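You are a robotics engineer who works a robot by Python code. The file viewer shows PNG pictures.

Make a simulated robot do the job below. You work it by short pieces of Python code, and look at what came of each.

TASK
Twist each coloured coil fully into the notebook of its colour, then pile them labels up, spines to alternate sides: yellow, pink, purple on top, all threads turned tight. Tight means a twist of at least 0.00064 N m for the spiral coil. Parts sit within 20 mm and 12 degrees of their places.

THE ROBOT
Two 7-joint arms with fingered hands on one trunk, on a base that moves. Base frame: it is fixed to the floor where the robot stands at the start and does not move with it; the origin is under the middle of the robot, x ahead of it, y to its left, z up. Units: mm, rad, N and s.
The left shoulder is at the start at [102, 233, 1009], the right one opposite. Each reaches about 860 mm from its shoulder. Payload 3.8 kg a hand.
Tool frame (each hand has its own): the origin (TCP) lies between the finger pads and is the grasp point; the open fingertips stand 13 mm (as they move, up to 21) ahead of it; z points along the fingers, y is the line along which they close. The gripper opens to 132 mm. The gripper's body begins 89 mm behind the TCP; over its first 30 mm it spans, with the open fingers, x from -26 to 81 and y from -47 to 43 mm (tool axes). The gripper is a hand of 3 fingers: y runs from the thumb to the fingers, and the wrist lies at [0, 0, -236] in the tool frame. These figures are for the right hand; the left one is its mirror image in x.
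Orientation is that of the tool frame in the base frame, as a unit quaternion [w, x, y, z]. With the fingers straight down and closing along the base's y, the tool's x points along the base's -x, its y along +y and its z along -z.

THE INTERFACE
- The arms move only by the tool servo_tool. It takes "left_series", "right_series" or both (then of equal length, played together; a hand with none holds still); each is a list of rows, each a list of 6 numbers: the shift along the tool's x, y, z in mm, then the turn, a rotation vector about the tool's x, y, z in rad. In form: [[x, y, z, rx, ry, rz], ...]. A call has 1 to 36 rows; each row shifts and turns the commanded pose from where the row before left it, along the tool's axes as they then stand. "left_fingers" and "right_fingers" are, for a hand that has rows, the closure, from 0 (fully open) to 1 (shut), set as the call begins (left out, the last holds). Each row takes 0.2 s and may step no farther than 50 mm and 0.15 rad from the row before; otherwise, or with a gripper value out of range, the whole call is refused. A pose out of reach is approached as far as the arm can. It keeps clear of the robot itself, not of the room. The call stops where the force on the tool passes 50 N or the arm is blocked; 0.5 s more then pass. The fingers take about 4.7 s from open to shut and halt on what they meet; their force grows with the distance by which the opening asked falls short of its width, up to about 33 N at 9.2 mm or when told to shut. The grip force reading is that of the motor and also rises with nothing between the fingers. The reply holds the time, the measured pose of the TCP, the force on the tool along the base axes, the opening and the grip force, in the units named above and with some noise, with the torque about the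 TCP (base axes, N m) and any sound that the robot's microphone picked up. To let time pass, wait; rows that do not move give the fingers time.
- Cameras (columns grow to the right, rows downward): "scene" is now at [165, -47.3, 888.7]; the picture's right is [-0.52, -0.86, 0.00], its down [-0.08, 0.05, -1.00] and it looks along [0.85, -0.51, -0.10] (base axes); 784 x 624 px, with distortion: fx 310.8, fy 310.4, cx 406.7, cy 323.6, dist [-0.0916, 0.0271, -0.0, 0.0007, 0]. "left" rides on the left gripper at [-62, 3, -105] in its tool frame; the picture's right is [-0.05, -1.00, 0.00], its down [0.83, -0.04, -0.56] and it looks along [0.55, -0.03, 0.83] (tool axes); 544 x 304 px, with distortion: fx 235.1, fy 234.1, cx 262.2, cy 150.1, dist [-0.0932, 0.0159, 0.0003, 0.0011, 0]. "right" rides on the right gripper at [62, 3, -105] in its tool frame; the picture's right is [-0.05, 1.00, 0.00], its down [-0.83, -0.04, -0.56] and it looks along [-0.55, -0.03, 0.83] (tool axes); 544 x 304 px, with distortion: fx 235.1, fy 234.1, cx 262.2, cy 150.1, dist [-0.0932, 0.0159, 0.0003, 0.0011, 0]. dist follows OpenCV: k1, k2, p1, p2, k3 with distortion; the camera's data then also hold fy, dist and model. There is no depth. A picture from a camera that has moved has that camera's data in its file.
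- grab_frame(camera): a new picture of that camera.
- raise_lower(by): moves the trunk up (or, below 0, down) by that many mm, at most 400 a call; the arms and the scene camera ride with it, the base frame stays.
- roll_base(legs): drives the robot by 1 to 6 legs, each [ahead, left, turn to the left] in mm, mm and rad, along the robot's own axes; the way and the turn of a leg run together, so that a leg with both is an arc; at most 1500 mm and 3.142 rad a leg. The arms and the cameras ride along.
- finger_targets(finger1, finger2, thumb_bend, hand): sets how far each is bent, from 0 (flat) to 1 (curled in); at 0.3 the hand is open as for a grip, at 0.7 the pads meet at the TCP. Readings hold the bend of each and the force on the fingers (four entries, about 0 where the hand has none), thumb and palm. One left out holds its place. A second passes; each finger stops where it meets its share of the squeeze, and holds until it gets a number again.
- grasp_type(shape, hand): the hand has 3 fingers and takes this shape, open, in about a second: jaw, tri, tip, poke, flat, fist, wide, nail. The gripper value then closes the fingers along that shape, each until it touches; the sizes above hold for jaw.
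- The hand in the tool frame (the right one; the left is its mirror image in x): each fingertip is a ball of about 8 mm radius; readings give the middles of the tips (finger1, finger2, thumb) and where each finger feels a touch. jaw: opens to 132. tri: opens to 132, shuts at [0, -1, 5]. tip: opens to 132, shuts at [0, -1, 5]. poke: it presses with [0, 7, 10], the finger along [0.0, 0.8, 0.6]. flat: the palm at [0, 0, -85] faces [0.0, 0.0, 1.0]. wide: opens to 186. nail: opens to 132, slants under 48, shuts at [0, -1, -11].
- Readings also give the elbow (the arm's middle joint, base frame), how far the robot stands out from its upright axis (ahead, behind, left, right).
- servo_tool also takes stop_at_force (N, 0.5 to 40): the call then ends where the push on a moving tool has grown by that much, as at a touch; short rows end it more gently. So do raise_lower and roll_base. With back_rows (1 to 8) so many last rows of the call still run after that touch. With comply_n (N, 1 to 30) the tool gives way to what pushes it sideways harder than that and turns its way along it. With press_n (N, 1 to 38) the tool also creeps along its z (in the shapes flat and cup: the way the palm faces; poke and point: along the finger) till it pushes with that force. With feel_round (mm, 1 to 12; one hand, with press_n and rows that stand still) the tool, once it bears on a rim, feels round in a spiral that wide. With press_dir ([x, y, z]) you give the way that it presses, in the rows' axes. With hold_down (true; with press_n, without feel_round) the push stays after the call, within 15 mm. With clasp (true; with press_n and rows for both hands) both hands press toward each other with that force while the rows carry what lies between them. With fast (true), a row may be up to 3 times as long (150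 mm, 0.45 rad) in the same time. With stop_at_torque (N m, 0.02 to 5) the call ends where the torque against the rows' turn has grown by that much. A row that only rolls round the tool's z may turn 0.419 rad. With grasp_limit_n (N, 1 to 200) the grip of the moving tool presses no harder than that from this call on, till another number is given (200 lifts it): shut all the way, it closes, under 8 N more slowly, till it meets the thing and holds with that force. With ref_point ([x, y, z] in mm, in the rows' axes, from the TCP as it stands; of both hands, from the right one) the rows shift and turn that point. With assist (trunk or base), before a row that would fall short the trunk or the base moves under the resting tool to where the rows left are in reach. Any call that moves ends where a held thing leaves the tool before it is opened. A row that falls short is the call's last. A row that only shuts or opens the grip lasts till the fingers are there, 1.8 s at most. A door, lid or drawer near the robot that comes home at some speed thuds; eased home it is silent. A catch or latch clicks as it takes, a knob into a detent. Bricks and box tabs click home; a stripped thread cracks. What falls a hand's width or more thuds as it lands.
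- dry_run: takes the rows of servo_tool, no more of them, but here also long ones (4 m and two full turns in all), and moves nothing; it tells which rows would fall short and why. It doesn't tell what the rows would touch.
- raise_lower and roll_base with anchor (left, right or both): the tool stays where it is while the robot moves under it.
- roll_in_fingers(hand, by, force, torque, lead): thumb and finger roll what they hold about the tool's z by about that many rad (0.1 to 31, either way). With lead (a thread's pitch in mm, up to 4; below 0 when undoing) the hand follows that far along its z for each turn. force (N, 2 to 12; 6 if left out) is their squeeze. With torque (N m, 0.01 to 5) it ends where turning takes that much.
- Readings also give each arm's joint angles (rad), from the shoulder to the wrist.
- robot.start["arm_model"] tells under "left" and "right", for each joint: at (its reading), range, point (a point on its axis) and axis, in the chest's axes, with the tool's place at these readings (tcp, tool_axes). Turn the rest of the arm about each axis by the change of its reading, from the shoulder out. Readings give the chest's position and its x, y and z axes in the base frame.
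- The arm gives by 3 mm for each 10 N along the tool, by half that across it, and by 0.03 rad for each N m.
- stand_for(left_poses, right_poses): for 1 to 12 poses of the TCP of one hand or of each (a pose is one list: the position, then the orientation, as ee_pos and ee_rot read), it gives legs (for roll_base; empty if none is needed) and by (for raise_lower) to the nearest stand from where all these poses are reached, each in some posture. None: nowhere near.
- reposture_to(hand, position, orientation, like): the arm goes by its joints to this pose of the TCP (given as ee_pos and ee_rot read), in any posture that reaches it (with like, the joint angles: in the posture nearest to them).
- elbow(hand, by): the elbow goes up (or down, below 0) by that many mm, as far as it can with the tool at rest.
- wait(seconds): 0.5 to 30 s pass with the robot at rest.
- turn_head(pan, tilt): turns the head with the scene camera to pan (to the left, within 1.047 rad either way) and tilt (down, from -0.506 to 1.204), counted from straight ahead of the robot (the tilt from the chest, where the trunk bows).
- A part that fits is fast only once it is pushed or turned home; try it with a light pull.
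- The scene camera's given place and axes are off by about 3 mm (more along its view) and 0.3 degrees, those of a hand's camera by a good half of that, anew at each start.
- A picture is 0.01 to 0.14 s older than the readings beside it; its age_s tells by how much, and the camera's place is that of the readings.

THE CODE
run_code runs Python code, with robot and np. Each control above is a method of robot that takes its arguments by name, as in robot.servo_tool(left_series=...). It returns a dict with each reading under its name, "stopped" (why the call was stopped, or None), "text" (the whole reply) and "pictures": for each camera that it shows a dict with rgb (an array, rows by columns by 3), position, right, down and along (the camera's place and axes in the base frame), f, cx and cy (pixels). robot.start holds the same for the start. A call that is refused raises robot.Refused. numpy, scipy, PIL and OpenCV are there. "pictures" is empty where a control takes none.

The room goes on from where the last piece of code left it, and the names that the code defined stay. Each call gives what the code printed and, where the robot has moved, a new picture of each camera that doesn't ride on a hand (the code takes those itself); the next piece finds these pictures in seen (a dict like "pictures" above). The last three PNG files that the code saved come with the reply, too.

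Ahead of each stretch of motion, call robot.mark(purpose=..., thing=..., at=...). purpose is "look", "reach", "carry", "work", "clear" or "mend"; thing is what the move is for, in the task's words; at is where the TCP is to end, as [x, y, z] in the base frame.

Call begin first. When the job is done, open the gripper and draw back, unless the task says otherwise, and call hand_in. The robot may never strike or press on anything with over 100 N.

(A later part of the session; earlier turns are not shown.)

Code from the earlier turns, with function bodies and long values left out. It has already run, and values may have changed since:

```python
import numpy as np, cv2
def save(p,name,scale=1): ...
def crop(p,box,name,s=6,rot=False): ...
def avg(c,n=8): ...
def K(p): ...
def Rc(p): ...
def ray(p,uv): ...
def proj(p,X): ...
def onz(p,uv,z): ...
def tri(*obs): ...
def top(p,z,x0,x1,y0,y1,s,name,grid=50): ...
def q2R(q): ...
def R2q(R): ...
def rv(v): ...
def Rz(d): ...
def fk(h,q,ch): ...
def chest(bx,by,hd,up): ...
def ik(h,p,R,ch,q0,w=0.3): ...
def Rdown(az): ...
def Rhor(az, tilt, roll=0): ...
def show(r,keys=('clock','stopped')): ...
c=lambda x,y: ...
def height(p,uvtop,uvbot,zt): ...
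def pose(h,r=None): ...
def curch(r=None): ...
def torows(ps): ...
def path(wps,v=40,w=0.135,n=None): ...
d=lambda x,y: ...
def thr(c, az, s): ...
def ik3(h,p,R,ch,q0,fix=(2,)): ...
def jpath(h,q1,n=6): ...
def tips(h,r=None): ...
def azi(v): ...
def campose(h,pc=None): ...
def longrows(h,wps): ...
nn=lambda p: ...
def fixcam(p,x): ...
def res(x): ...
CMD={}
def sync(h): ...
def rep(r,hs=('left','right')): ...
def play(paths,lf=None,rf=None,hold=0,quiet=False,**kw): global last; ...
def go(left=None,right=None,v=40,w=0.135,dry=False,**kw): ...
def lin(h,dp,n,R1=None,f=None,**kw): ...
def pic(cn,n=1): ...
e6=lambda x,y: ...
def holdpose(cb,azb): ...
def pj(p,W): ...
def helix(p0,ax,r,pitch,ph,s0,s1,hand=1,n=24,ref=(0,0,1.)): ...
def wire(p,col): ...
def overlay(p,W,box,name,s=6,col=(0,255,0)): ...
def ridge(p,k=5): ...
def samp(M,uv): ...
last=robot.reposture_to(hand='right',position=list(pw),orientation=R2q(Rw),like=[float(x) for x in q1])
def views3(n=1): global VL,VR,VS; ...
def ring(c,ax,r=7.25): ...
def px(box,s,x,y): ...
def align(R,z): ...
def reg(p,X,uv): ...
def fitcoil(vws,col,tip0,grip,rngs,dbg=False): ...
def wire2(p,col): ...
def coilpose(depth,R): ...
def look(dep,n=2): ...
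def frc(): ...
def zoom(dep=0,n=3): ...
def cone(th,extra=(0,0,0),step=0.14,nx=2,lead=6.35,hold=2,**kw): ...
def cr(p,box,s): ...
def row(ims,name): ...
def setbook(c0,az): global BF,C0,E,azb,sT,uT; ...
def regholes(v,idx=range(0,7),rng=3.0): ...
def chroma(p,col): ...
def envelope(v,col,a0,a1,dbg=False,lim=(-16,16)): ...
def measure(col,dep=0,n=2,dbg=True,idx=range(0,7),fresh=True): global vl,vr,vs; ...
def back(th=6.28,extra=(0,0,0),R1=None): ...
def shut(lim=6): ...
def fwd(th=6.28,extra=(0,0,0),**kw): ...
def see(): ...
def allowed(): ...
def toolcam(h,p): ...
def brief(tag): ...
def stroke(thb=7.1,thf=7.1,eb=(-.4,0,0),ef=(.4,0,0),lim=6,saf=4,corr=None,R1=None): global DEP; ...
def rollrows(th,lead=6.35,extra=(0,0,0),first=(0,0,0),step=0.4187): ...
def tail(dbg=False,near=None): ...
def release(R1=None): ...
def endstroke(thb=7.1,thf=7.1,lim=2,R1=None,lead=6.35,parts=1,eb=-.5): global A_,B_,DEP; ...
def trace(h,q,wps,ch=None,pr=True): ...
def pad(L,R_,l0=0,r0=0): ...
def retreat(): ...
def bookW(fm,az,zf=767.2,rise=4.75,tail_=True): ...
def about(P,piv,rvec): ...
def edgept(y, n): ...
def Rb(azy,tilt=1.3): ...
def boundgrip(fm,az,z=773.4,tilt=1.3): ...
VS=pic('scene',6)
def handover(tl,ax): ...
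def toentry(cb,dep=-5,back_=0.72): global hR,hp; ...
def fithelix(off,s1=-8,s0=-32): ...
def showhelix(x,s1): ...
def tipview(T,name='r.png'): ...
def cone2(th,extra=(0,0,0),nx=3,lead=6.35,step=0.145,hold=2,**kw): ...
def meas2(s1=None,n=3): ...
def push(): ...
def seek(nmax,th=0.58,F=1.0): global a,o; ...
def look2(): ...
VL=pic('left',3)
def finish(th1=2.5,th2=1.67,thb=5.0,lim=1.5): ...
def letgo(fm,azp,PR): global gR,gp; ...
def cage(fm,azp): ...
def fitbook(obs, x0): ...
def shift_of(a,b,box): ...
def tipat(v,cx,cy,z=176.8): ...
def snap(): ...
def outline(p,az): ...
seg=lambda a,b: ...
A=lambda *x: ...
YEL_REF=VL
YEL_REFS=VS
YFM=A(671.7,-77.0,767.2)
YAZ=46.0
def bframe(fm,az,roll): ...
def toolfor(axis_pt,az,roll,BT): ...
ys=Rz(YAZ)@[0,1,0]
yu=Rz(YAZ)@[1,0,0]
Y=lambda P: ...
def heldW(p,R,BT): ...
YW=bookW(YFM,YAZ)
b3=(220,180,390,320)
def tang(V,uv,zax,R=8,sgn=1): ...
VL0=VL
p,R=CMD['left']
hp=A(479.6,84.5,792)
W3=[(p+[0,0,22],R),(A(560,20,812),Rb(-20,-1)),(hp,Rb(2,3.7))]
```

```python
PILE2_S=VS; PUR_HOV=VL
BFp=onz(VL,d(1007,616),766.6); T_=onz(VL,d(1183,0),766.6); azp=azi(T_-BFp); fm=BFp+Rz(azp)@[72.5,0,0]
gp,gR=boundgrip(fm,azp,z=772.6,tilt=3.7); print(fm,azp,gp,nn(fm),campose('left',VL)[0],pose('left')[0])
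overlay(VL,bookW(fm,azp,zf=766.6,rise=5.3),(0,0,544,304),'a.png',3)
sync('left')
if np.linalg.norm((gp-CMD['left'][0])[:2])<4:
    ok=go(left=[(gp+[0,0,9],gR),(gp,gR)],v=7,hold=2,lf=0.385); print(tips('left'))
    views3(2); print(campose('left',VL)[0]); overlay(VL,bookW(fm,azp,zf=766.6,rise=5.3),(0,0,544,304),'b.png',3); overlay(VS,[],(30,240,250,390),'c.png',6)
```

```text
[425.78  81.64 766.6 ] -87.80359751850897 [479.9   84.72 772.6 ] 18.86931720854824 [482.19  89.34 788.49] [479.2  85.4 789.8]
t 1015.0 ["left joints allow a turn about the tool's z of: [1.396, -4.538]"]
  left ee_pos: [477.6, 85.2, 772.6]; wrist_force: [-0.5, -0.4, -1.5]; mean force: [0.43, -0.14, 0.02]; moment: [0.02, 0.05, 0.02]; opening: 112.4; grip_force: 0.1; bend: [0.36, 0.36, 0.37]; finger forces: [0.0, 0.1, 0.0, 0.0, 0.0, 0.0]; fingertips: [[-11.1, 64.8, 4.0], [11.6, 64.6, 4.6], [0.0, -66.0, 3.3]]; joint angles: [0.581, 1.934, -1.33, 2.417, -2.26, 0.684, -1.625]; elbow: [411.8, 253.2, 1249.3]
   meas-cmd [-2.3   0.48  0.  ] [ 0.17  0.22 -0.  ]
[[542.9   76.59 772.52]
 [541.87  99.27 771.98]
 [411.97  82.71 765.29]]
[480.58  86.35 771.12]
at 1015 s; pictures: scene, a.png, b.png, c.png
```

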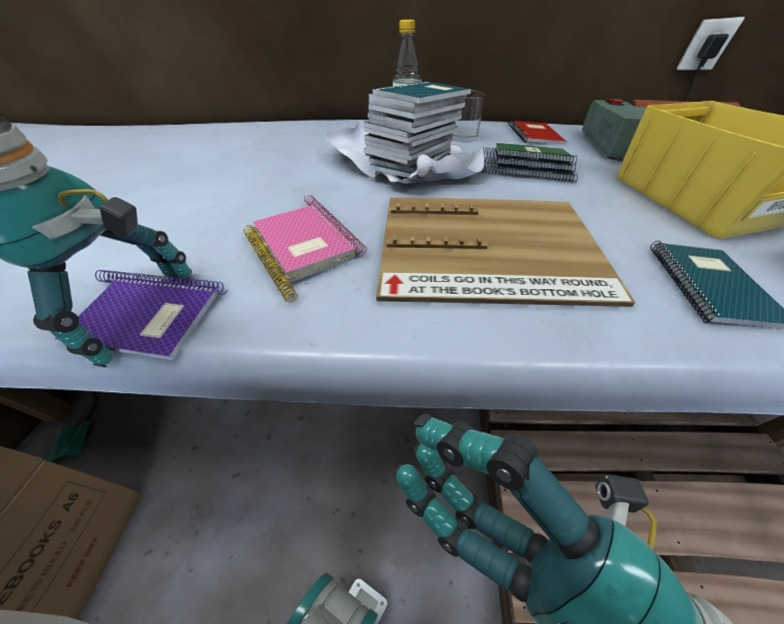

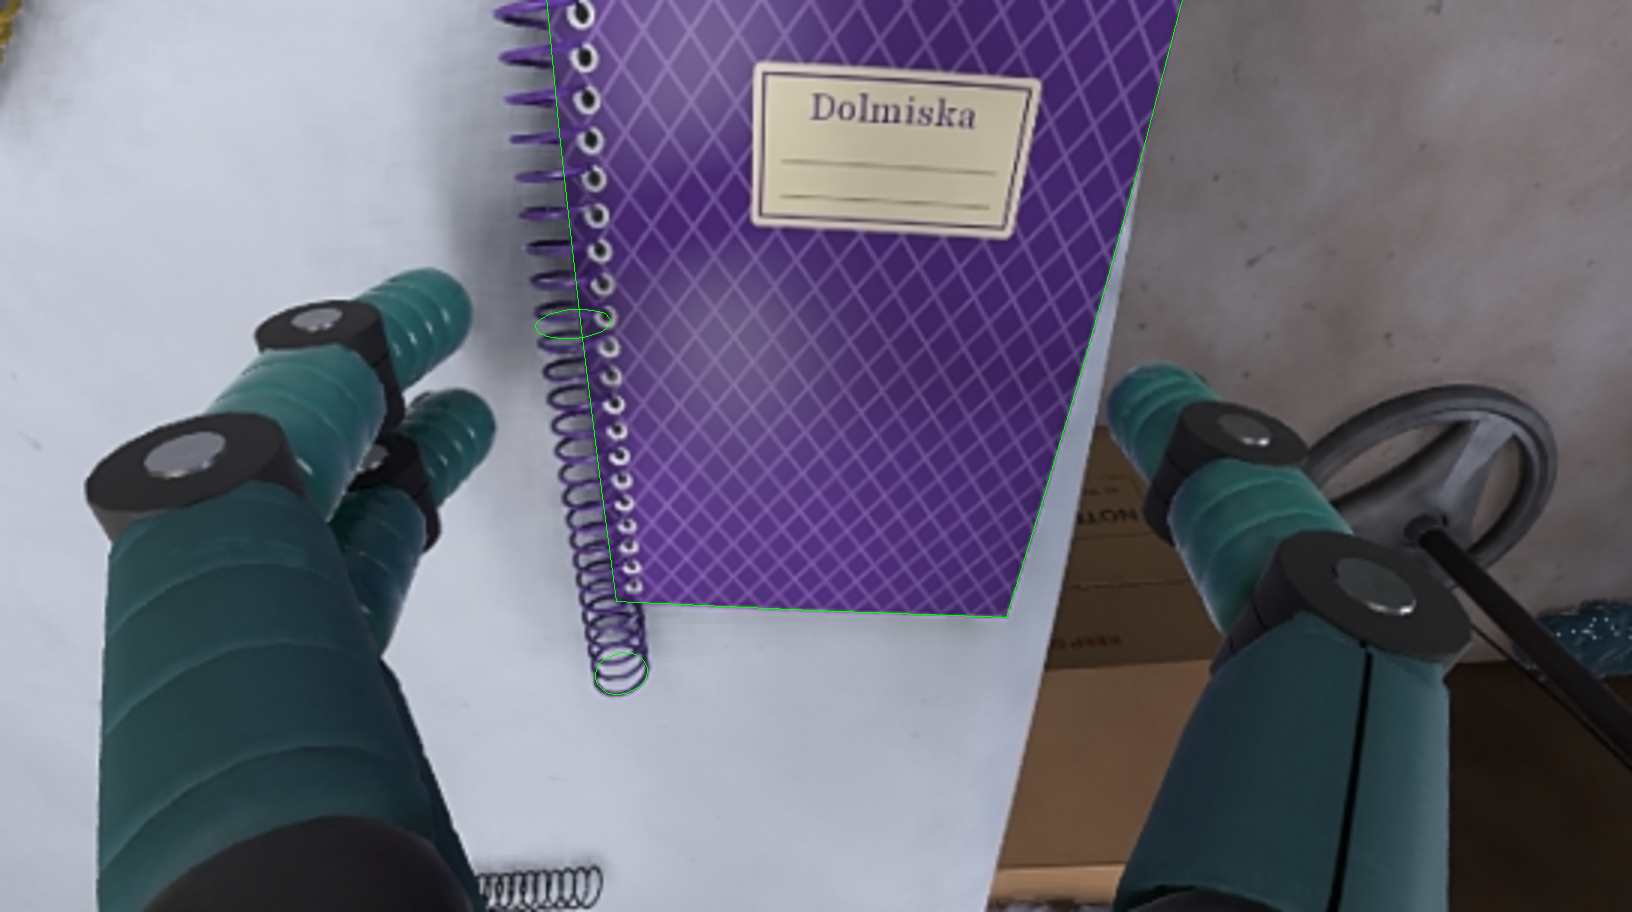

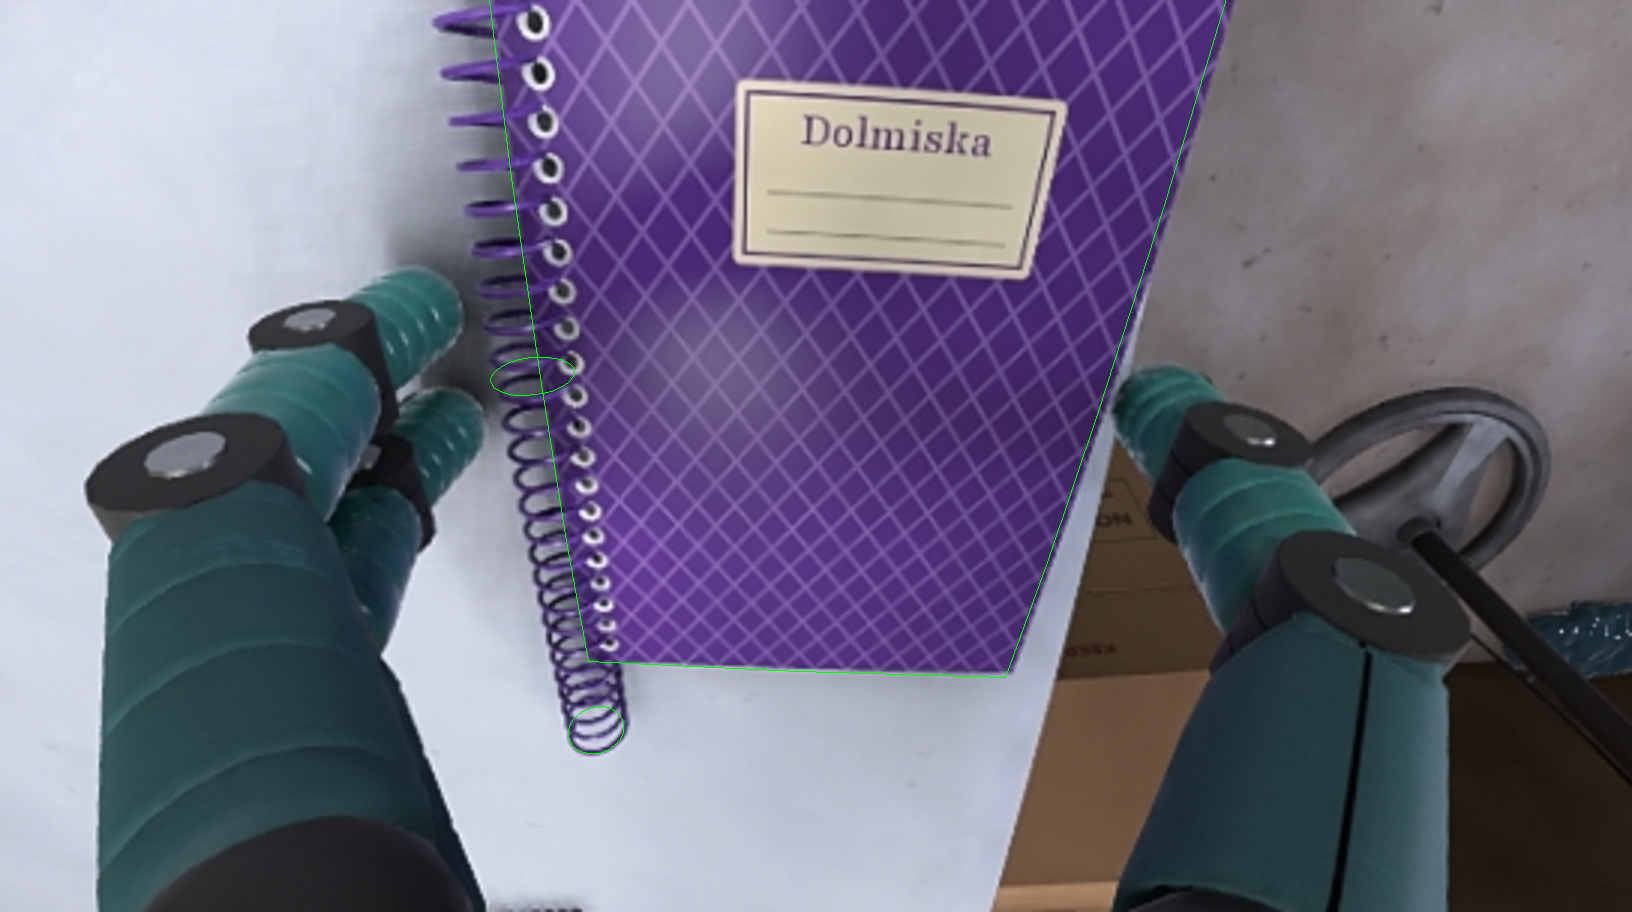

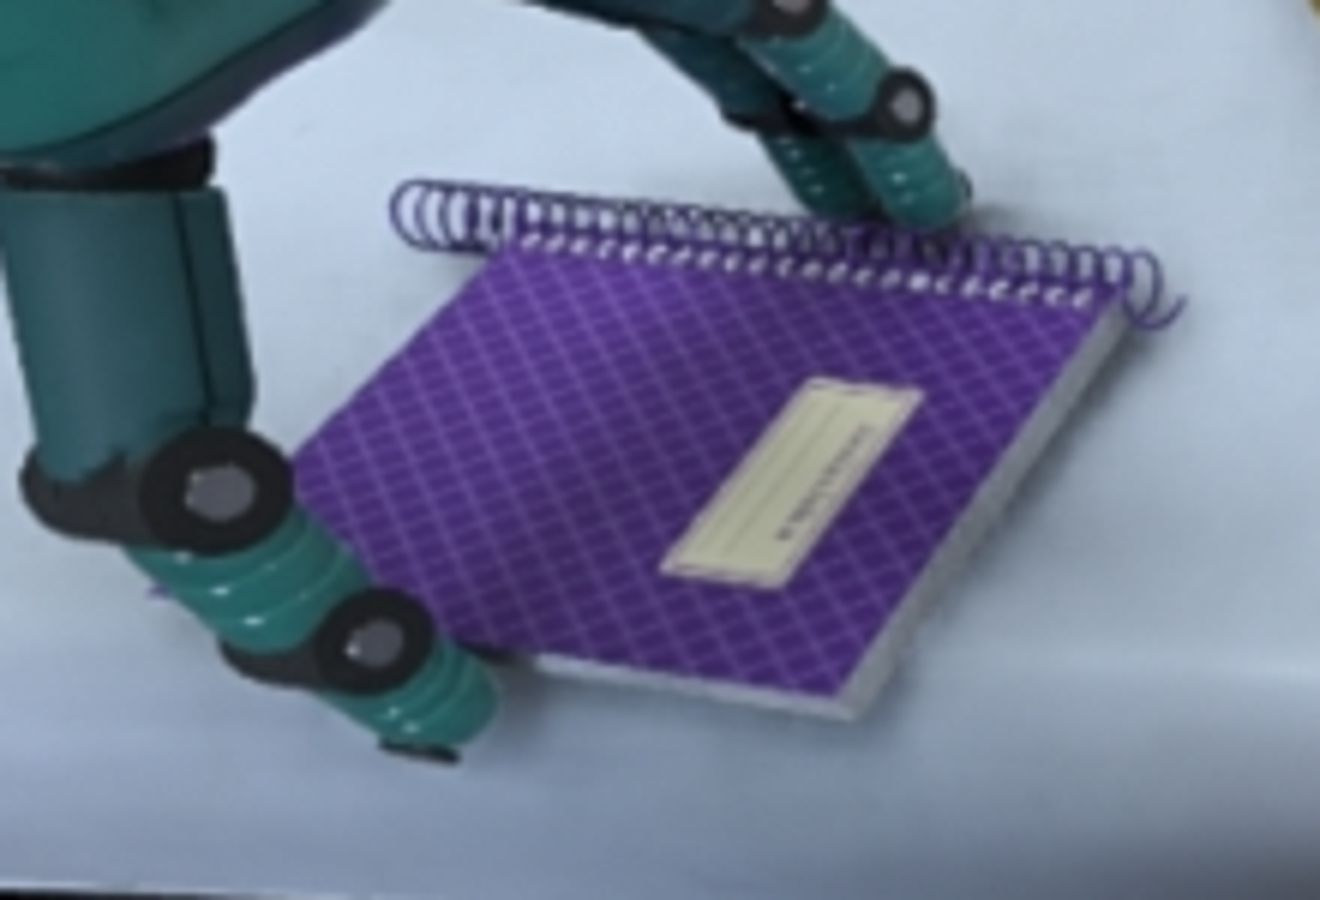

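```python
ok=lin('left',[0,0,0],1,f=0.495,grasp_limit_n=9); print(tips('left'))
P0=pic('left',2); PUR_PICK=pose('left'); PUR_PICKC=campose('left',P0)
ff=last['left_finger forces']; tt=last['left_touch']; print(ff,tt)
if ok and min(ff[:2])>2 and ff[4]>6 and tt[2][2]<5.5:
    robot.mark(purpose='carry',thing='purple notebook',at=[634,-41,791])
    ok=lin('left',[2,0,9],3,hold=2)
    P1=pic('left',2)
    for b in [(245,30,355,100),(215,170,330,220),(330,100,365,140),(195,90,240,150)]: print(shift_of(P0,P1,b))
    overlay(P1,[],(0,0,544,304),'b.png',3)
else: overlay(P0,[],(0,0,544,304),'b.png',3)
```

```text
t 1020.2 ["left joints allow a turn about the tool's z of: [1.396, -4.538]"]
  left ee_pos: [477.3, 85.2, 772.3]; wrist_force: [0.0, 0.7, -0.4]; mean force: [0.06, -0.02, -0.18]; moment: [-0.04, 0.03, -0.02]; opening: 101.8; grip_force: 9.4; bend: [0.39, 0.4, 0.39]; finger forces: [3.6, 4.4, 0.1, 0.1, 7.8, 0.0]; fingertips: [[-11.6, 59.5, 4.6], [11.5, 58.0, 5.2], [0.1, -61.2, 3.9]]; touch: [[-12.9, 52.8, 3.5], [11.3, 52.3, 5.1], [0.3, -55.3, 2.9]]; joint angles: [0.581, 1.932, -1.33, 2.417, -2.26, 0.684, -1.625]; elbow: [411.8, 253.2, 1249.3]
   meas-cmd [-2.6   0.48 -0.3 ] [ 0.09  0.3  -0.  ]
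[[537.37  75.89 771.22]
 [535.02  98.92 770.58]
 [416.48  82.98 764.77]]
[3.6, 4.4, 0.1, 0.1, 7.8, 0.0] [[-12.9, 52.8, 3.5], [11.3, 52.3, 5.1], [0.3, -55.3, 2.9]]
t 1021.5 ["left joints allow a turn about the tool's z of: [1.222, -4.538]"]
  left ee_pos: [481.2, 86.0, 781.4]; wrist_force: [0.5, -0.9, -0.8]; mean force: [-0.23, 0.2, -0.7]; moment: [0.04, -0.05, 0.0]; opening: 101.7; grip_force: 9.0; bend: [0.39, 0.4, 0.39]; finger forces: [3.5, 4.4, 0.0, 0.0, 8.1, 0.0]; fingertips: [[-11.5, 58.3, 5.1], [11.5, 58.0, 5.2], [0.1, -61.2, 3.9]]; touch: [[-11.6, 51.5, 3.9], [11.2, 52.3, 4.6], [-0.7, -55.0, 3.4]]; joint angles: [0.59, 1.962, -1.321, 2.428, -2.218, 0.679, -1.655]; elbow: [408.8, 253.2, 1259.1]
   meas-cmd [-0.7   1.28 -0.2 ] [ 0.09  0.3  -0.  ]
[0.05 0.  ]
[0.11 0.18]
[ 0.07 -0.04]
[ 0.71 -0.02]
at 1022 s; pictures: scene, b.png
```

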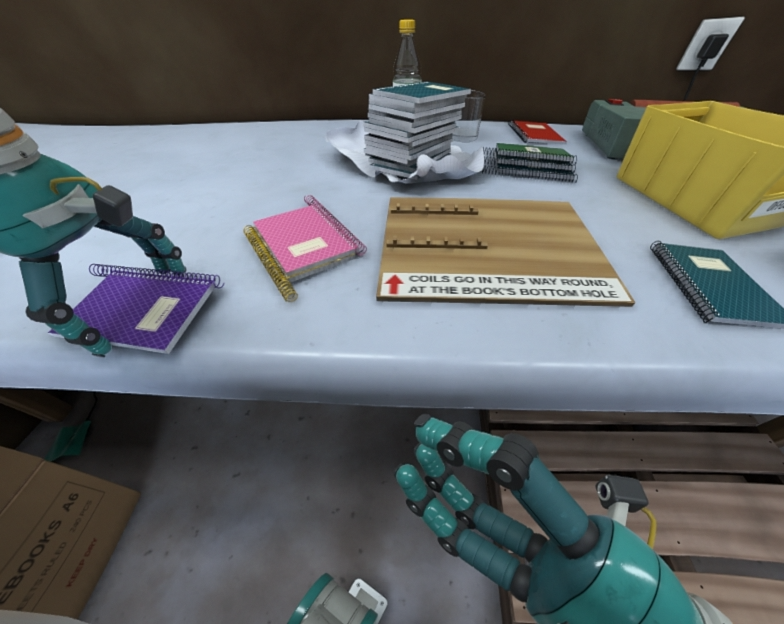

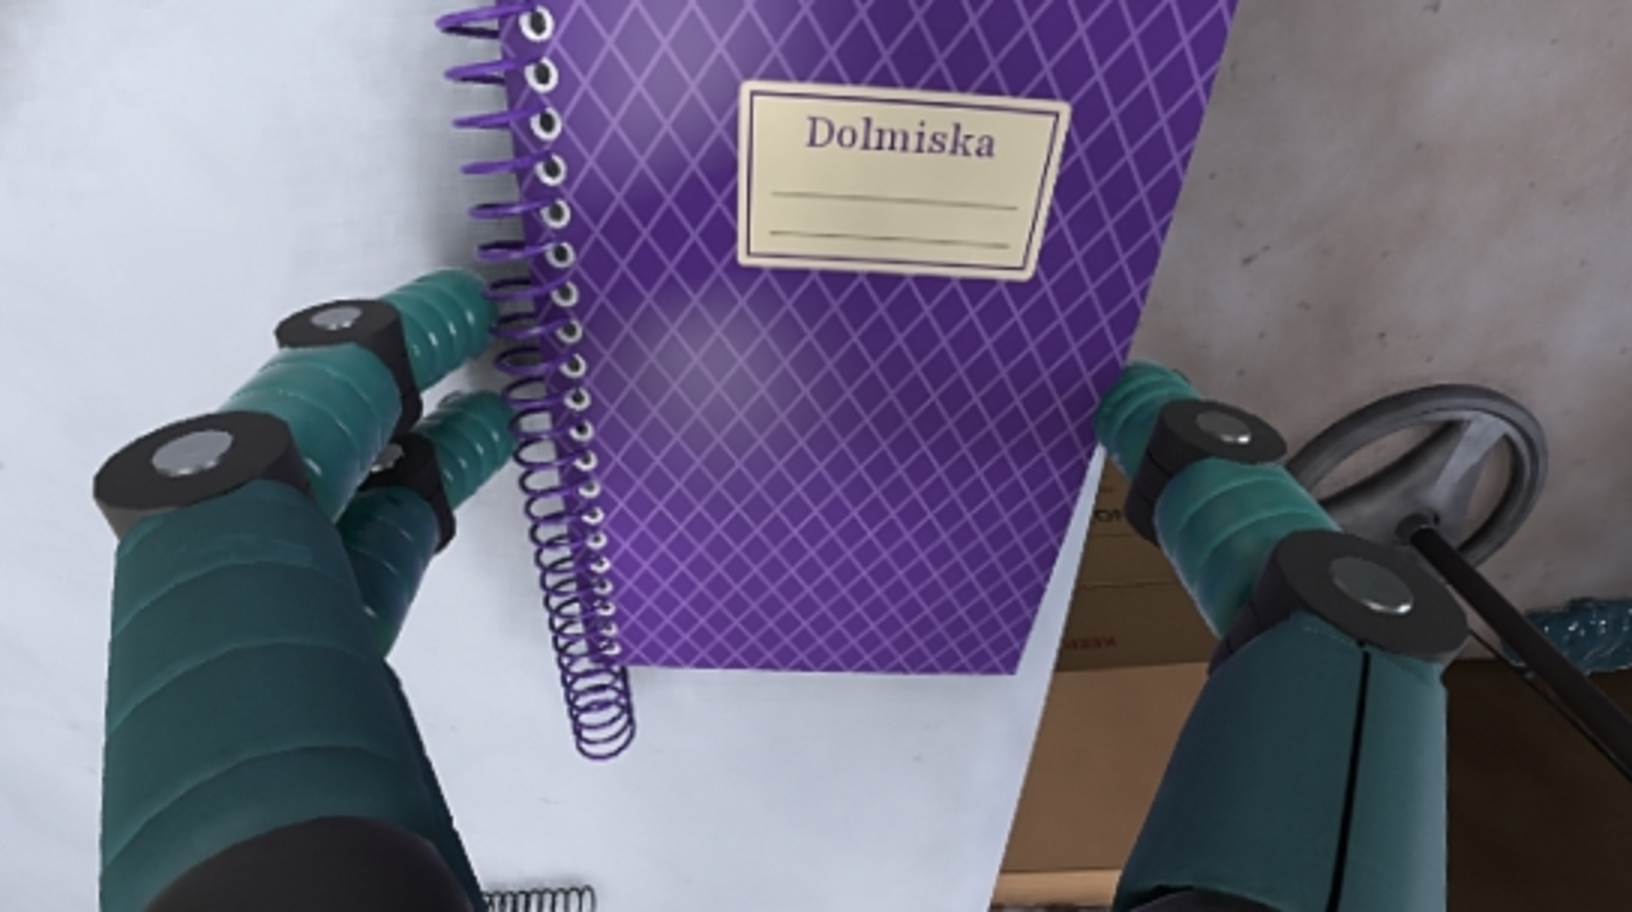

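```python
pb,Rb_=bframe(fm+Rz(azp)@[0.5,-1.2,0],azp,3.05)
pt=A(480.0,86.2,771.7); Rt=PUR_PICK[1]
BT2=(Rt.T@(pb-pt),Rt.T@Rb_); print(BT2[0])
axp=YFM+99.0*ys; axp[2]=785.3
UP_,UR_=toolfor(axp,YAZ-0.4,-0.4,BT2); print(UP_,azi(UR_[:,1]),np.degrees(np.arcsin(UR_[2,1])))
print('tips',Y([UP_+UR_@t for t in [A(-12,58.5,5.2),A(12,58,5.2),A(0,-61.5,4.4)]]),'fore',Y(UP_+UR_@BT2[0]))
p,R=CMD['left']
W4=[(p+[14,-3,24],R),(A(565,22,816),Rb(70,2)),(UP_+[0,0,14],UR_)]
if go(left=W4+[(UP_,UR_)],v=25,w=0.12,dry=True):
    ok=go(left=W4,v=25,w=0.12,hold=1); print(Y(tips('left')))
    views3(3)
    for b in [(245,30,355,100),(215,170,330,220),(330,100,365,140),(195,90,240,150)]: print(shift_of(P1,VL,b))
    print(Y(pose('left')[0]),Y(campose('left',VL)[0]),Y(UP_))
    overlay(VS,heldW(*pose('left'),BT2),b3,'a.png',7); overlay(VL,heldW(*campose('left',VL),BT2)+YW,(0,0,544,304),'b.png',3)
```

```text
[ -2.99 -55.76   1.78]
[630.35 -41.64 791.  ] 135.59010661618206 -0.043033145602182535
tips [[  9.1 112.7 785.7]
 [-14.9 112.4 785.8]
 [ -3.7  -7.2 786.6]] fore [[ -0.7  -1.5 789.3]]
23 every row is in reach
left fingertips at the last pose, as now bent (base frame): [[596.0, 8.0, 785.0], [579.0, -9.0, 785.0], [673.0, -85.0, 786.0]]
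t 1028.8 ["left joints allow a turn about the tool's z of: [3.316, -2.618]"]
  left ee_pos: [629.3, -42.3, 804.5]; wrist_force: [0.0, -0.2, -0.4]; moment: [-0.02, -0.02, 0.0]; opening: 101.5; grip_force: 9.4; bend: [0.4, 0.4, 0.39]; finger forces: [3.4, 4.4, 0.0, 0.1, 7.9, 0.0]; fingertips: [[-11.5, 58.3, 5.1], [11.5, 58.0, 5.2], [0.1, -61.2, 3.9]]; touch: [[-11.9, 51.9, 3.8], [11.5, 52.3, 3.7], [-0.1, -55.3, 2.3]]; joint angles: [0.974, 1.501, -1.121, 1.99, -1.73, 1.187, 0.398]; elbow: [498.1, 201.4, 1158.2]
   meas-cmd [-1.05 -0.66 -0.5 ] [-0.08  0.39  0.05]
[[  7.3 112.8 799.5]
 [-15.7 112.7 799.6]
 [ -5.   -6.6 800.4]]
[0.29 0.13]
[0.18 0.32]
[0.27 0.14]
[ 1.09 -0.16]
[[ -4.5  54.6 804.5]] [[ -7.8  56.3 802.3]] [[ -3.3  54.3 791. ]]
at 1030 s; pictures: scene, a.png, b.png
```

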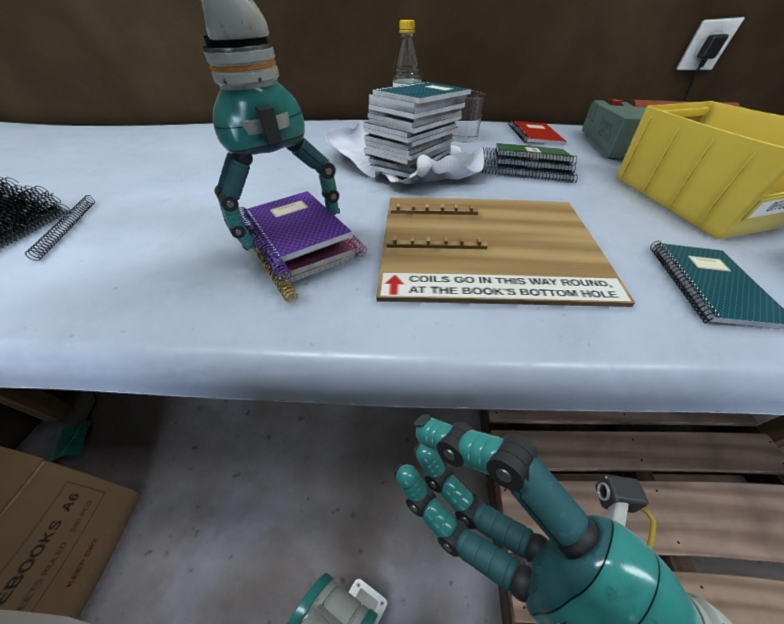

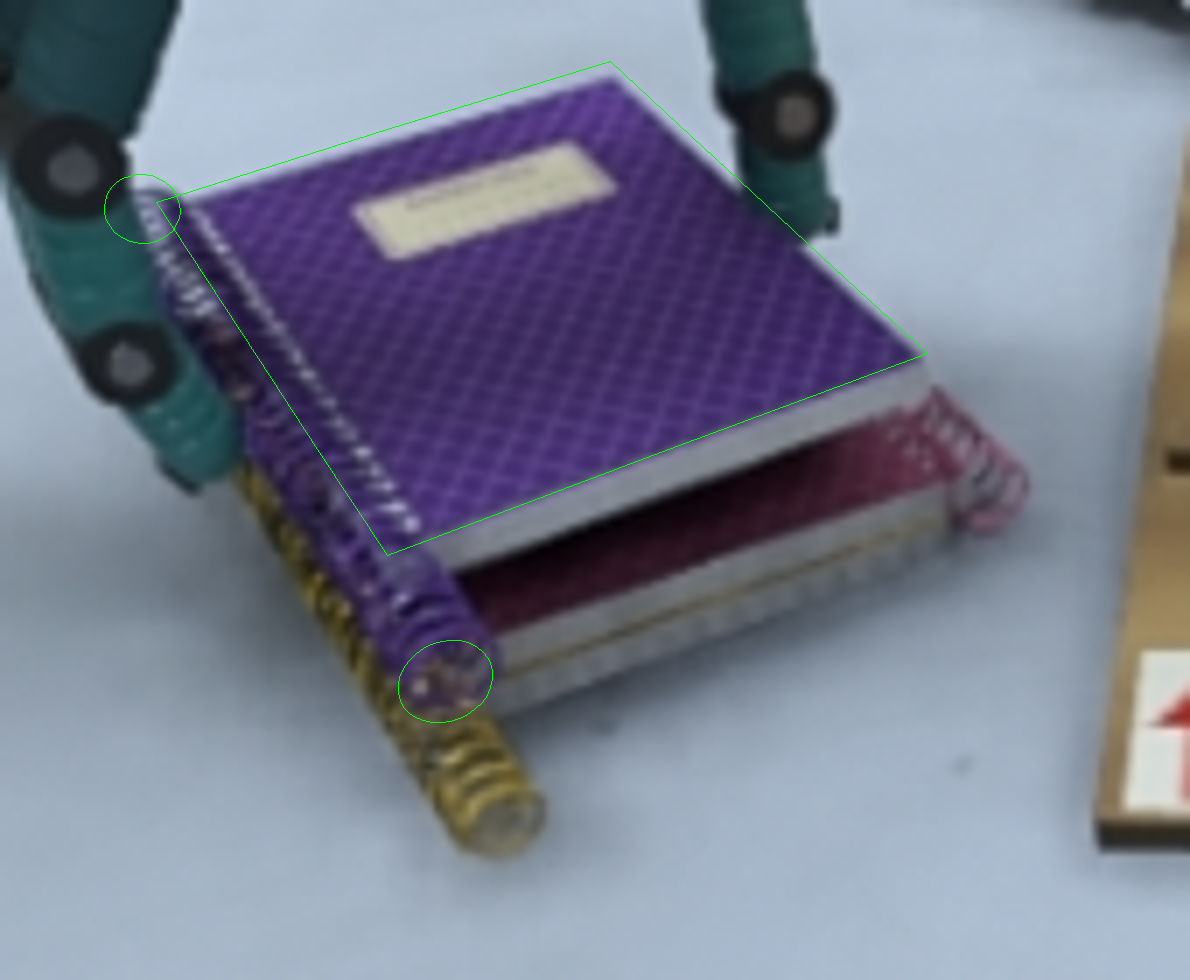

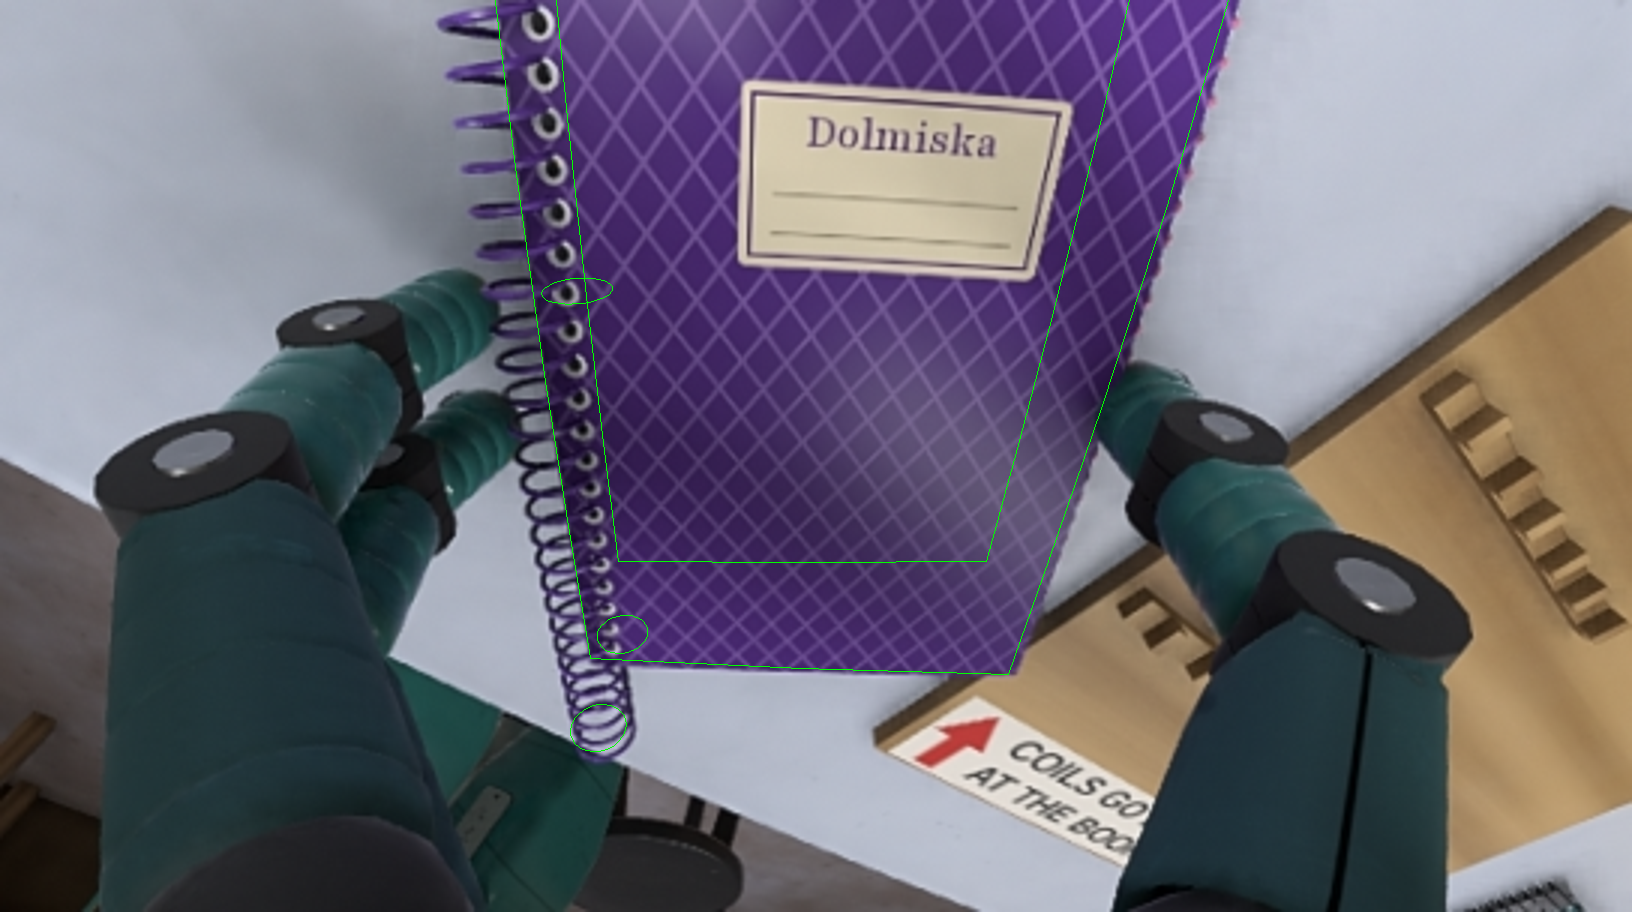

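```python
LP=[tri((VS,px(b3,7,*a)),(VL,d(*b))) for a,b in [((351,208),(742,80)),((575,140),(1073,102)),((618,188),(1035,281)),((393,263),(737,265)),((921,355),(1017,675))]]
print(Y([x for x,e in LP]),[e for x,e in LP])
b2=(220,190,380,320)
LY=[tri((YEL_REFS,px(b2,7,*a)),(YEL_REF,d(*b))) for a,b in [((393,262),(746,62)),((604,201),(1006,74)),((647,249),(982,222)),((434,318),(742,213)),((942,437),(990,577))]]
print(Y([x for x,e in LY]),[e for x,e in LY])
print(Y([x for x,e in LP])-Y([x for x,e in LY]))
print('pink coil',[tang(VL,d(*q),769.7,sgn=-1) for q in [(1241,24),(1152,297)]])
```

```text
[[ 44.5  64.8 801.4]
 [ 44.1  18.2 800.8]
 [ 18.   18.8 801.6]
 [ 18.1  65.2 801.3]
 [-75.    0.6 803.3]] [[0.1, 0.1], [0.5, 0.5], [0.1, 0.1], [0.0, 0.0], [0.1, 0.1]]
[[ 48.5  64.8 769. ]
 [ 48.5  18.4 766.3]
 [ 22.1  18.9 767.6]
 [ 22.   65.3 769.2]
 [-72.   -0.3 766.5]] [[0.6, 0.6], [1.0, 1.0], [0.6, 0.6], [0.7, 0.7], [0.1, 0.1]]
[[-4.   0.  32.4]
 [-4.4 -0.2 34.5]
 [-4.1 -0.1 34. ]
 [-3.9 -0.1 32.1]
 [-3.   0.9 36.8]]
pink coil [(56.3, -10.6), (4.9, -9.9)]
at 1030 s; pictures: none, as the robot has not moved
```

```python
p,R=CMD['left']; Rn=rv(-ys*np.radians(1.0))@R; print((rv(-ys*np.radians(1.0))@yu))
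tgt=p+4*yu-0.4*ys+[0,0,-12.8]
ok=go(left=[(tgt+[0,0,6],Rn),(tgt,Rn)],v=4,hold=3); print(Y(tips('left')),Y(pose('left')[0]))
VL0=VL; views3(3)
for b in [(245,30,355,100),(215,170,330,220),(330,100,365,140)]: print(shift_of(VL0,VL,b))
overlay(VS,[],b3,'a.png',7); overlay(VL,[],(0,0,544,304),'b.png',3)
```

```text
[0.69 0.72 0.02]
t 1033.5 ["left joints allow a turn about the tool's z of: [3.316, -2.618]"]
  left ee_pos: [632.0, -37.8, 790.8]; wrist_force: [0.8, -0.7, 0.1]; mean force: [0.15, 0.08, -0.49]; moment: [-0.05, 0.0, -0.01]; opening: 101.5; grip_force: 9.2; bend: [0.4, 0.4, 0.39]; finger forces: [3.6, 4.4, 0.0, 0.1, 8.3, 0.0]; fingertips: [[-11.5, 58.3, 5.1], [11.5, 58.0, 5.2], [0.1, -61.2, 3.9]]; touch: [[-12.1, 52.6, 3.8], [10.8, 51.5, 4.3], [0.5, -56.1, 2.9]]; joint angles: [0.956, 1.482, -1.133, 1.972, -1.77, 1.173, 0.403]; elbow: [498.7, 199.0, 1150.9]
   meas-cmd [-1.41  1.24 -1.4 ] [ 0.04  0.56 -0.05]
[[ 12.6 114.  786.2]
 [-10.4 113.9 785.9]
 [  0.1  -5.4 786.5]] [[  0.6  55.8 790.8]]
[ 0.08 -0.01]
[0.06 0.08]
[0.09 0.02]
at 1034 s; pictures: scene, a.png, b.png
```

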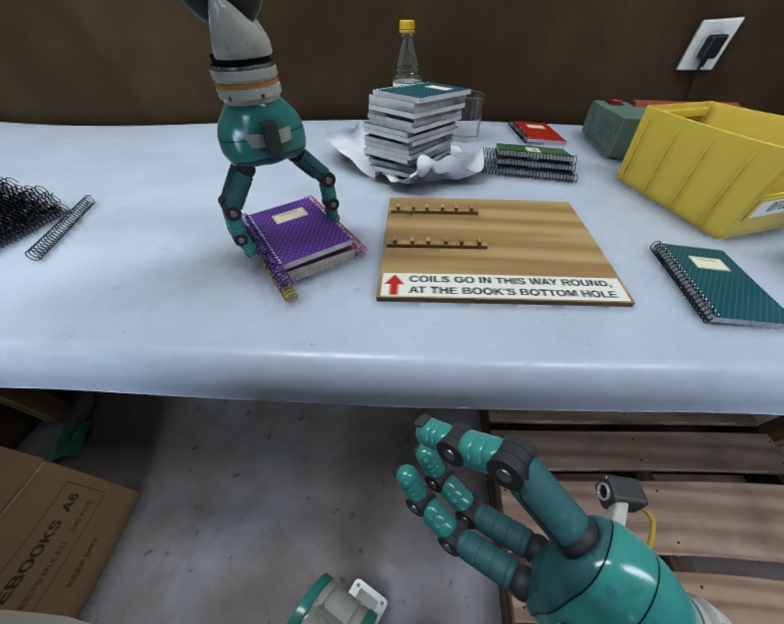

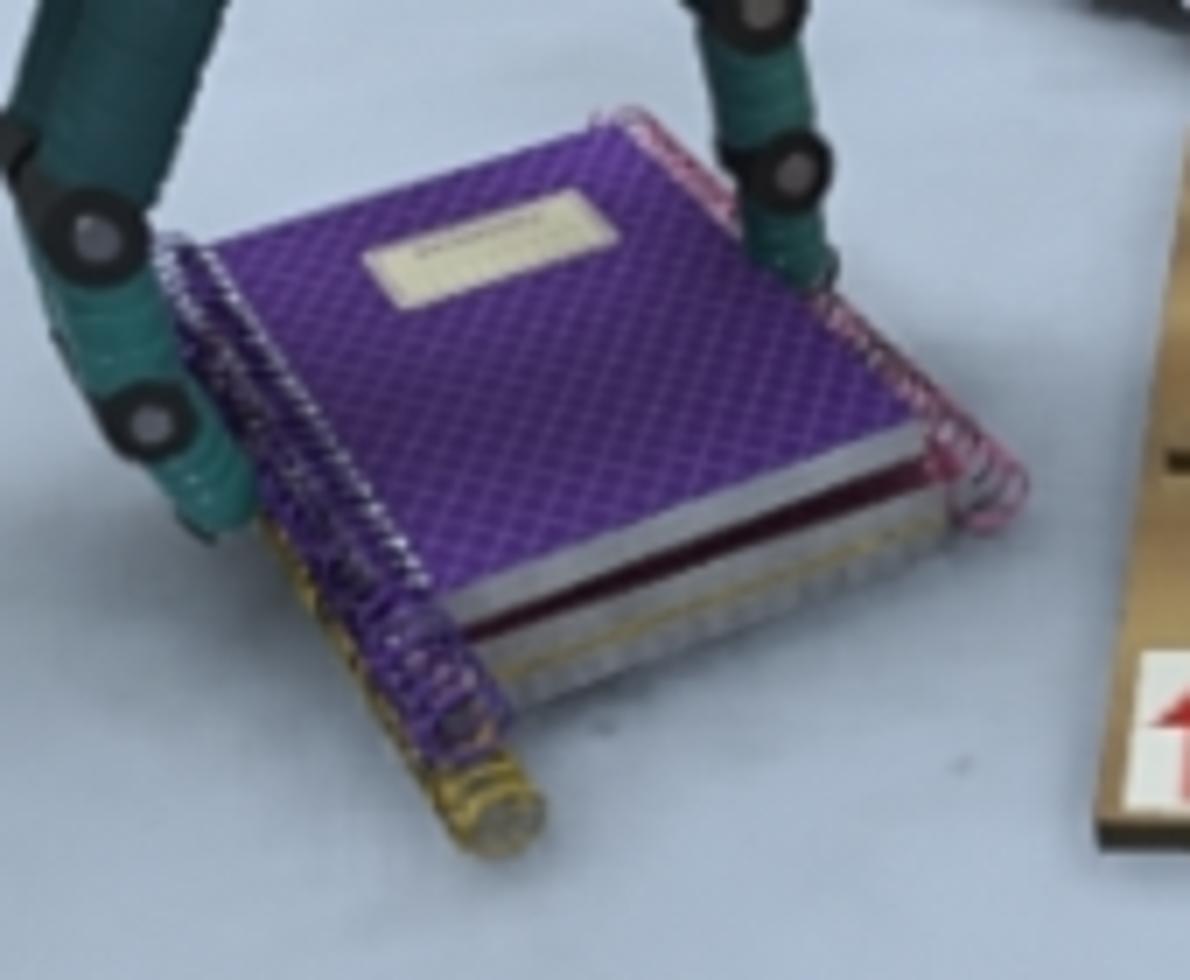

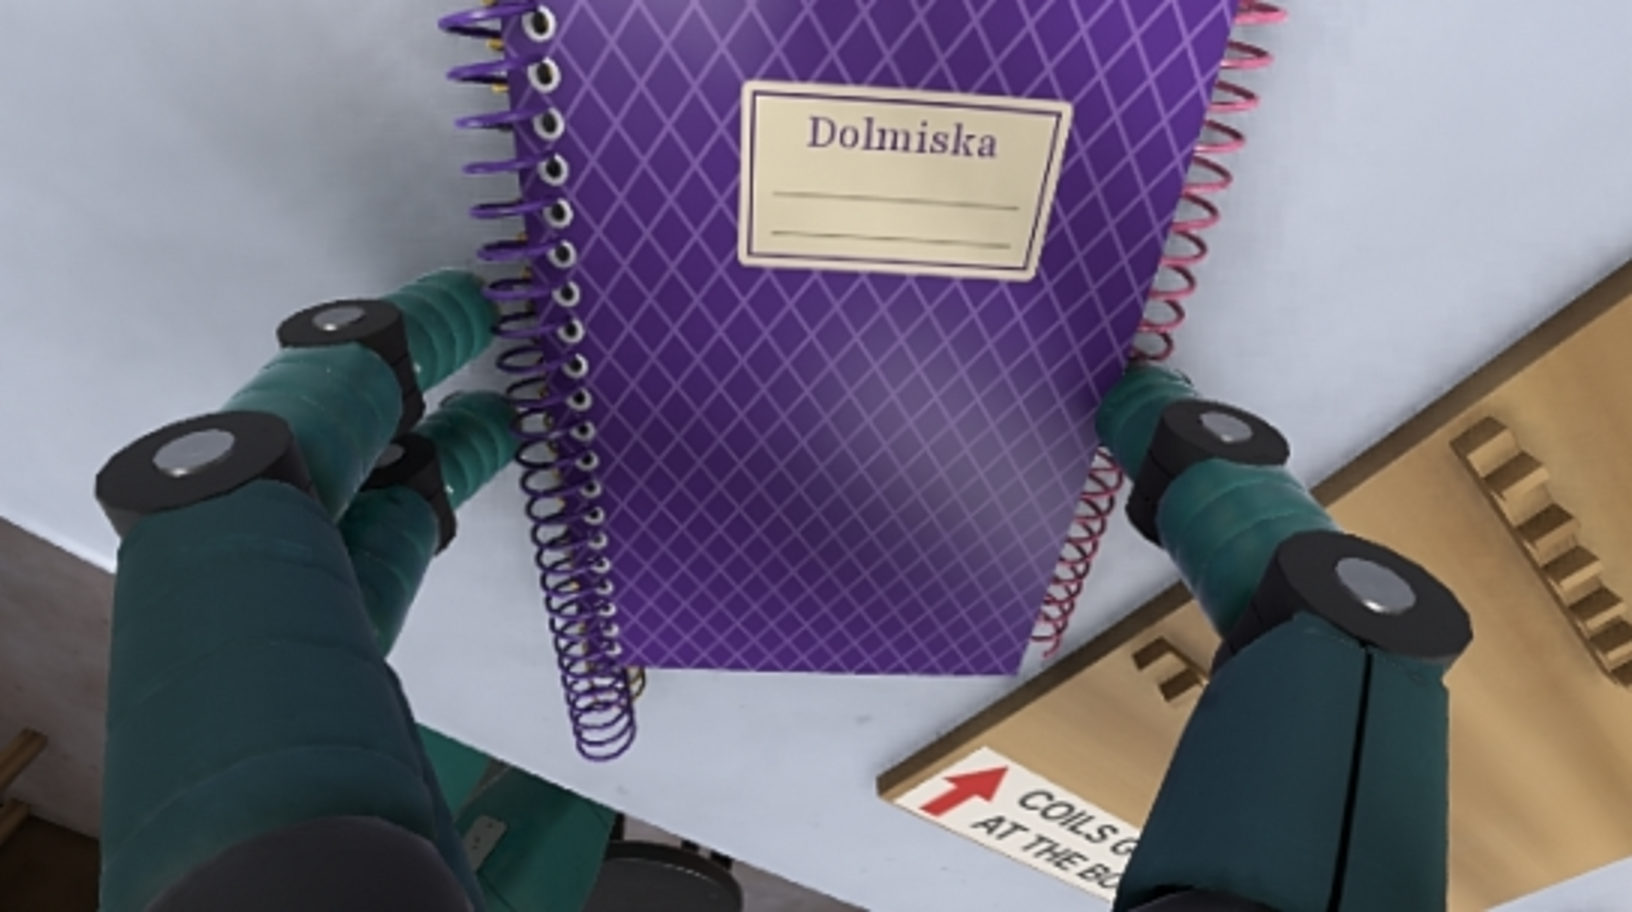

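```python
LP=[tri((VS,px(b3,7,*a)),(VL,d(*b))) for a,b in [((361,255),(742,80)),((578,188),(1073,102)),((622,237),(1035,281)),((403,312),(737,265)),((921,417),(1017,675))]]
print(Y([x for x,e in LP]),[e for x,e in LP])
print(Y([x for x,e in LP])-Y([x for x,e in LY]))
print('pink coil',[tang(VL,d(*q),769.7,sgn=-1) for q in [(1287,14),(1184,320),(1062,635)]])
print('yellow coil',[tang(VL,d(*q),768.7) for q in [(483,3),(487,46),(492,87)]],tang(VL,d(647,680),768.7,sgn=-1))
print('purple coil',[tang(VL,d(*q),785.3) for q in [(439,23),(497,360),(575,735)]],tang(VL,d(636,735),785.3,sgn=-1))
print('purple fore',Y([onz(VL,d(*q),789) for q in [(1237,0),(1132,350),(1017,675)]]))
```

```text
[[ 50.   65.7 788.7]
 [ 49.8  18.7 787.7]
 [ 23.2  19.2 788.6]
 [ 23.3  66.1 788.4]
 [-71.5   1.  788.7]] [[0.7, 0.7], [0.7, 0.7], [0.2, 0.2], [0.7, 0.7], [0.2, 0.2]]
[[ 1.5  0.9 19.7]
 [ 1.3  0.3 21.4]
 [ 1.1  0.3 21. ]
 [ 1.3  0.8 19.2]
 [ 0.5  1.3 22.2]]
pink coil [(64.5, -10.0), (11.0, -9.7), (-78.0, -8.2)]
yellow coil [(59.2, 100.5), (52.9, 100.8), (46.6, 100.9)] (-102.3, 101.4)
purple coil [(56.7, 100.7), (3.8, 100.7), (-105.5, 101.0)] (-104.2, 101.8)
purple fore [[ 64.6   0.3 789. ]
 [ 12.4   0.2 789. ]
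 [-71.    1.3 789. ]]
at 1034 s; pictures: none, as the robot has not moved
```

```python
robot.mark(purpose='clear',thing='purple notebook',at=[560,110,900])
PUR_REL=VL
ok=lin('left',-0.5*ys+[0,0,0.8],2,f=0.405,hold=3,grasp_limit_n=12); print(Y(tips('left')),Y(pose('left')[0]))
views3(3)
overlay(VS,[],b3,'a.png',7); overlay(VL,[],(0,0,544,304),'b.png',3)
```

```text
t 1036.3 ["left joints allow a turn about the tool's z of: [3.316, -2.618]"]
  left ee_pos: [633.1, -38.8, 790.4]; wrist_force: [0.3, 0.1, -0.1]; mean force: [-0.46, -0.06, 0.08]; moment: [0.03, 0.02, 0.02]; opening: 110.4; grip_force: 0.0; bend: [0.37, 0.37, 0.37]; finger forces: [0.1, 0.1, 0.0, 0.0, 0.0, 0.0]; fingertips: [[-11.3, 62.8, 5.9], [12.0, 62.8, 5.0], [0.2, -64.5, 4.1]]; joint angles: [0.96, 1.478, -1.131, 1.97, -1.768, 1.175, 0.403]; elbow: [500.7, 199.7, 1147.9]
   meas-cmd [-0.67  0.58 -2.6 ] [ 0.04  0.56 -0.05]
[[ 12.5 117.  785. ]
 [-10.8 117.2 785.7]
 [ -0.  -10.2 785.9]] [[  0.7  54.3 790.4]]
at 1036 s; pictures: scene, a.png, b.png
```

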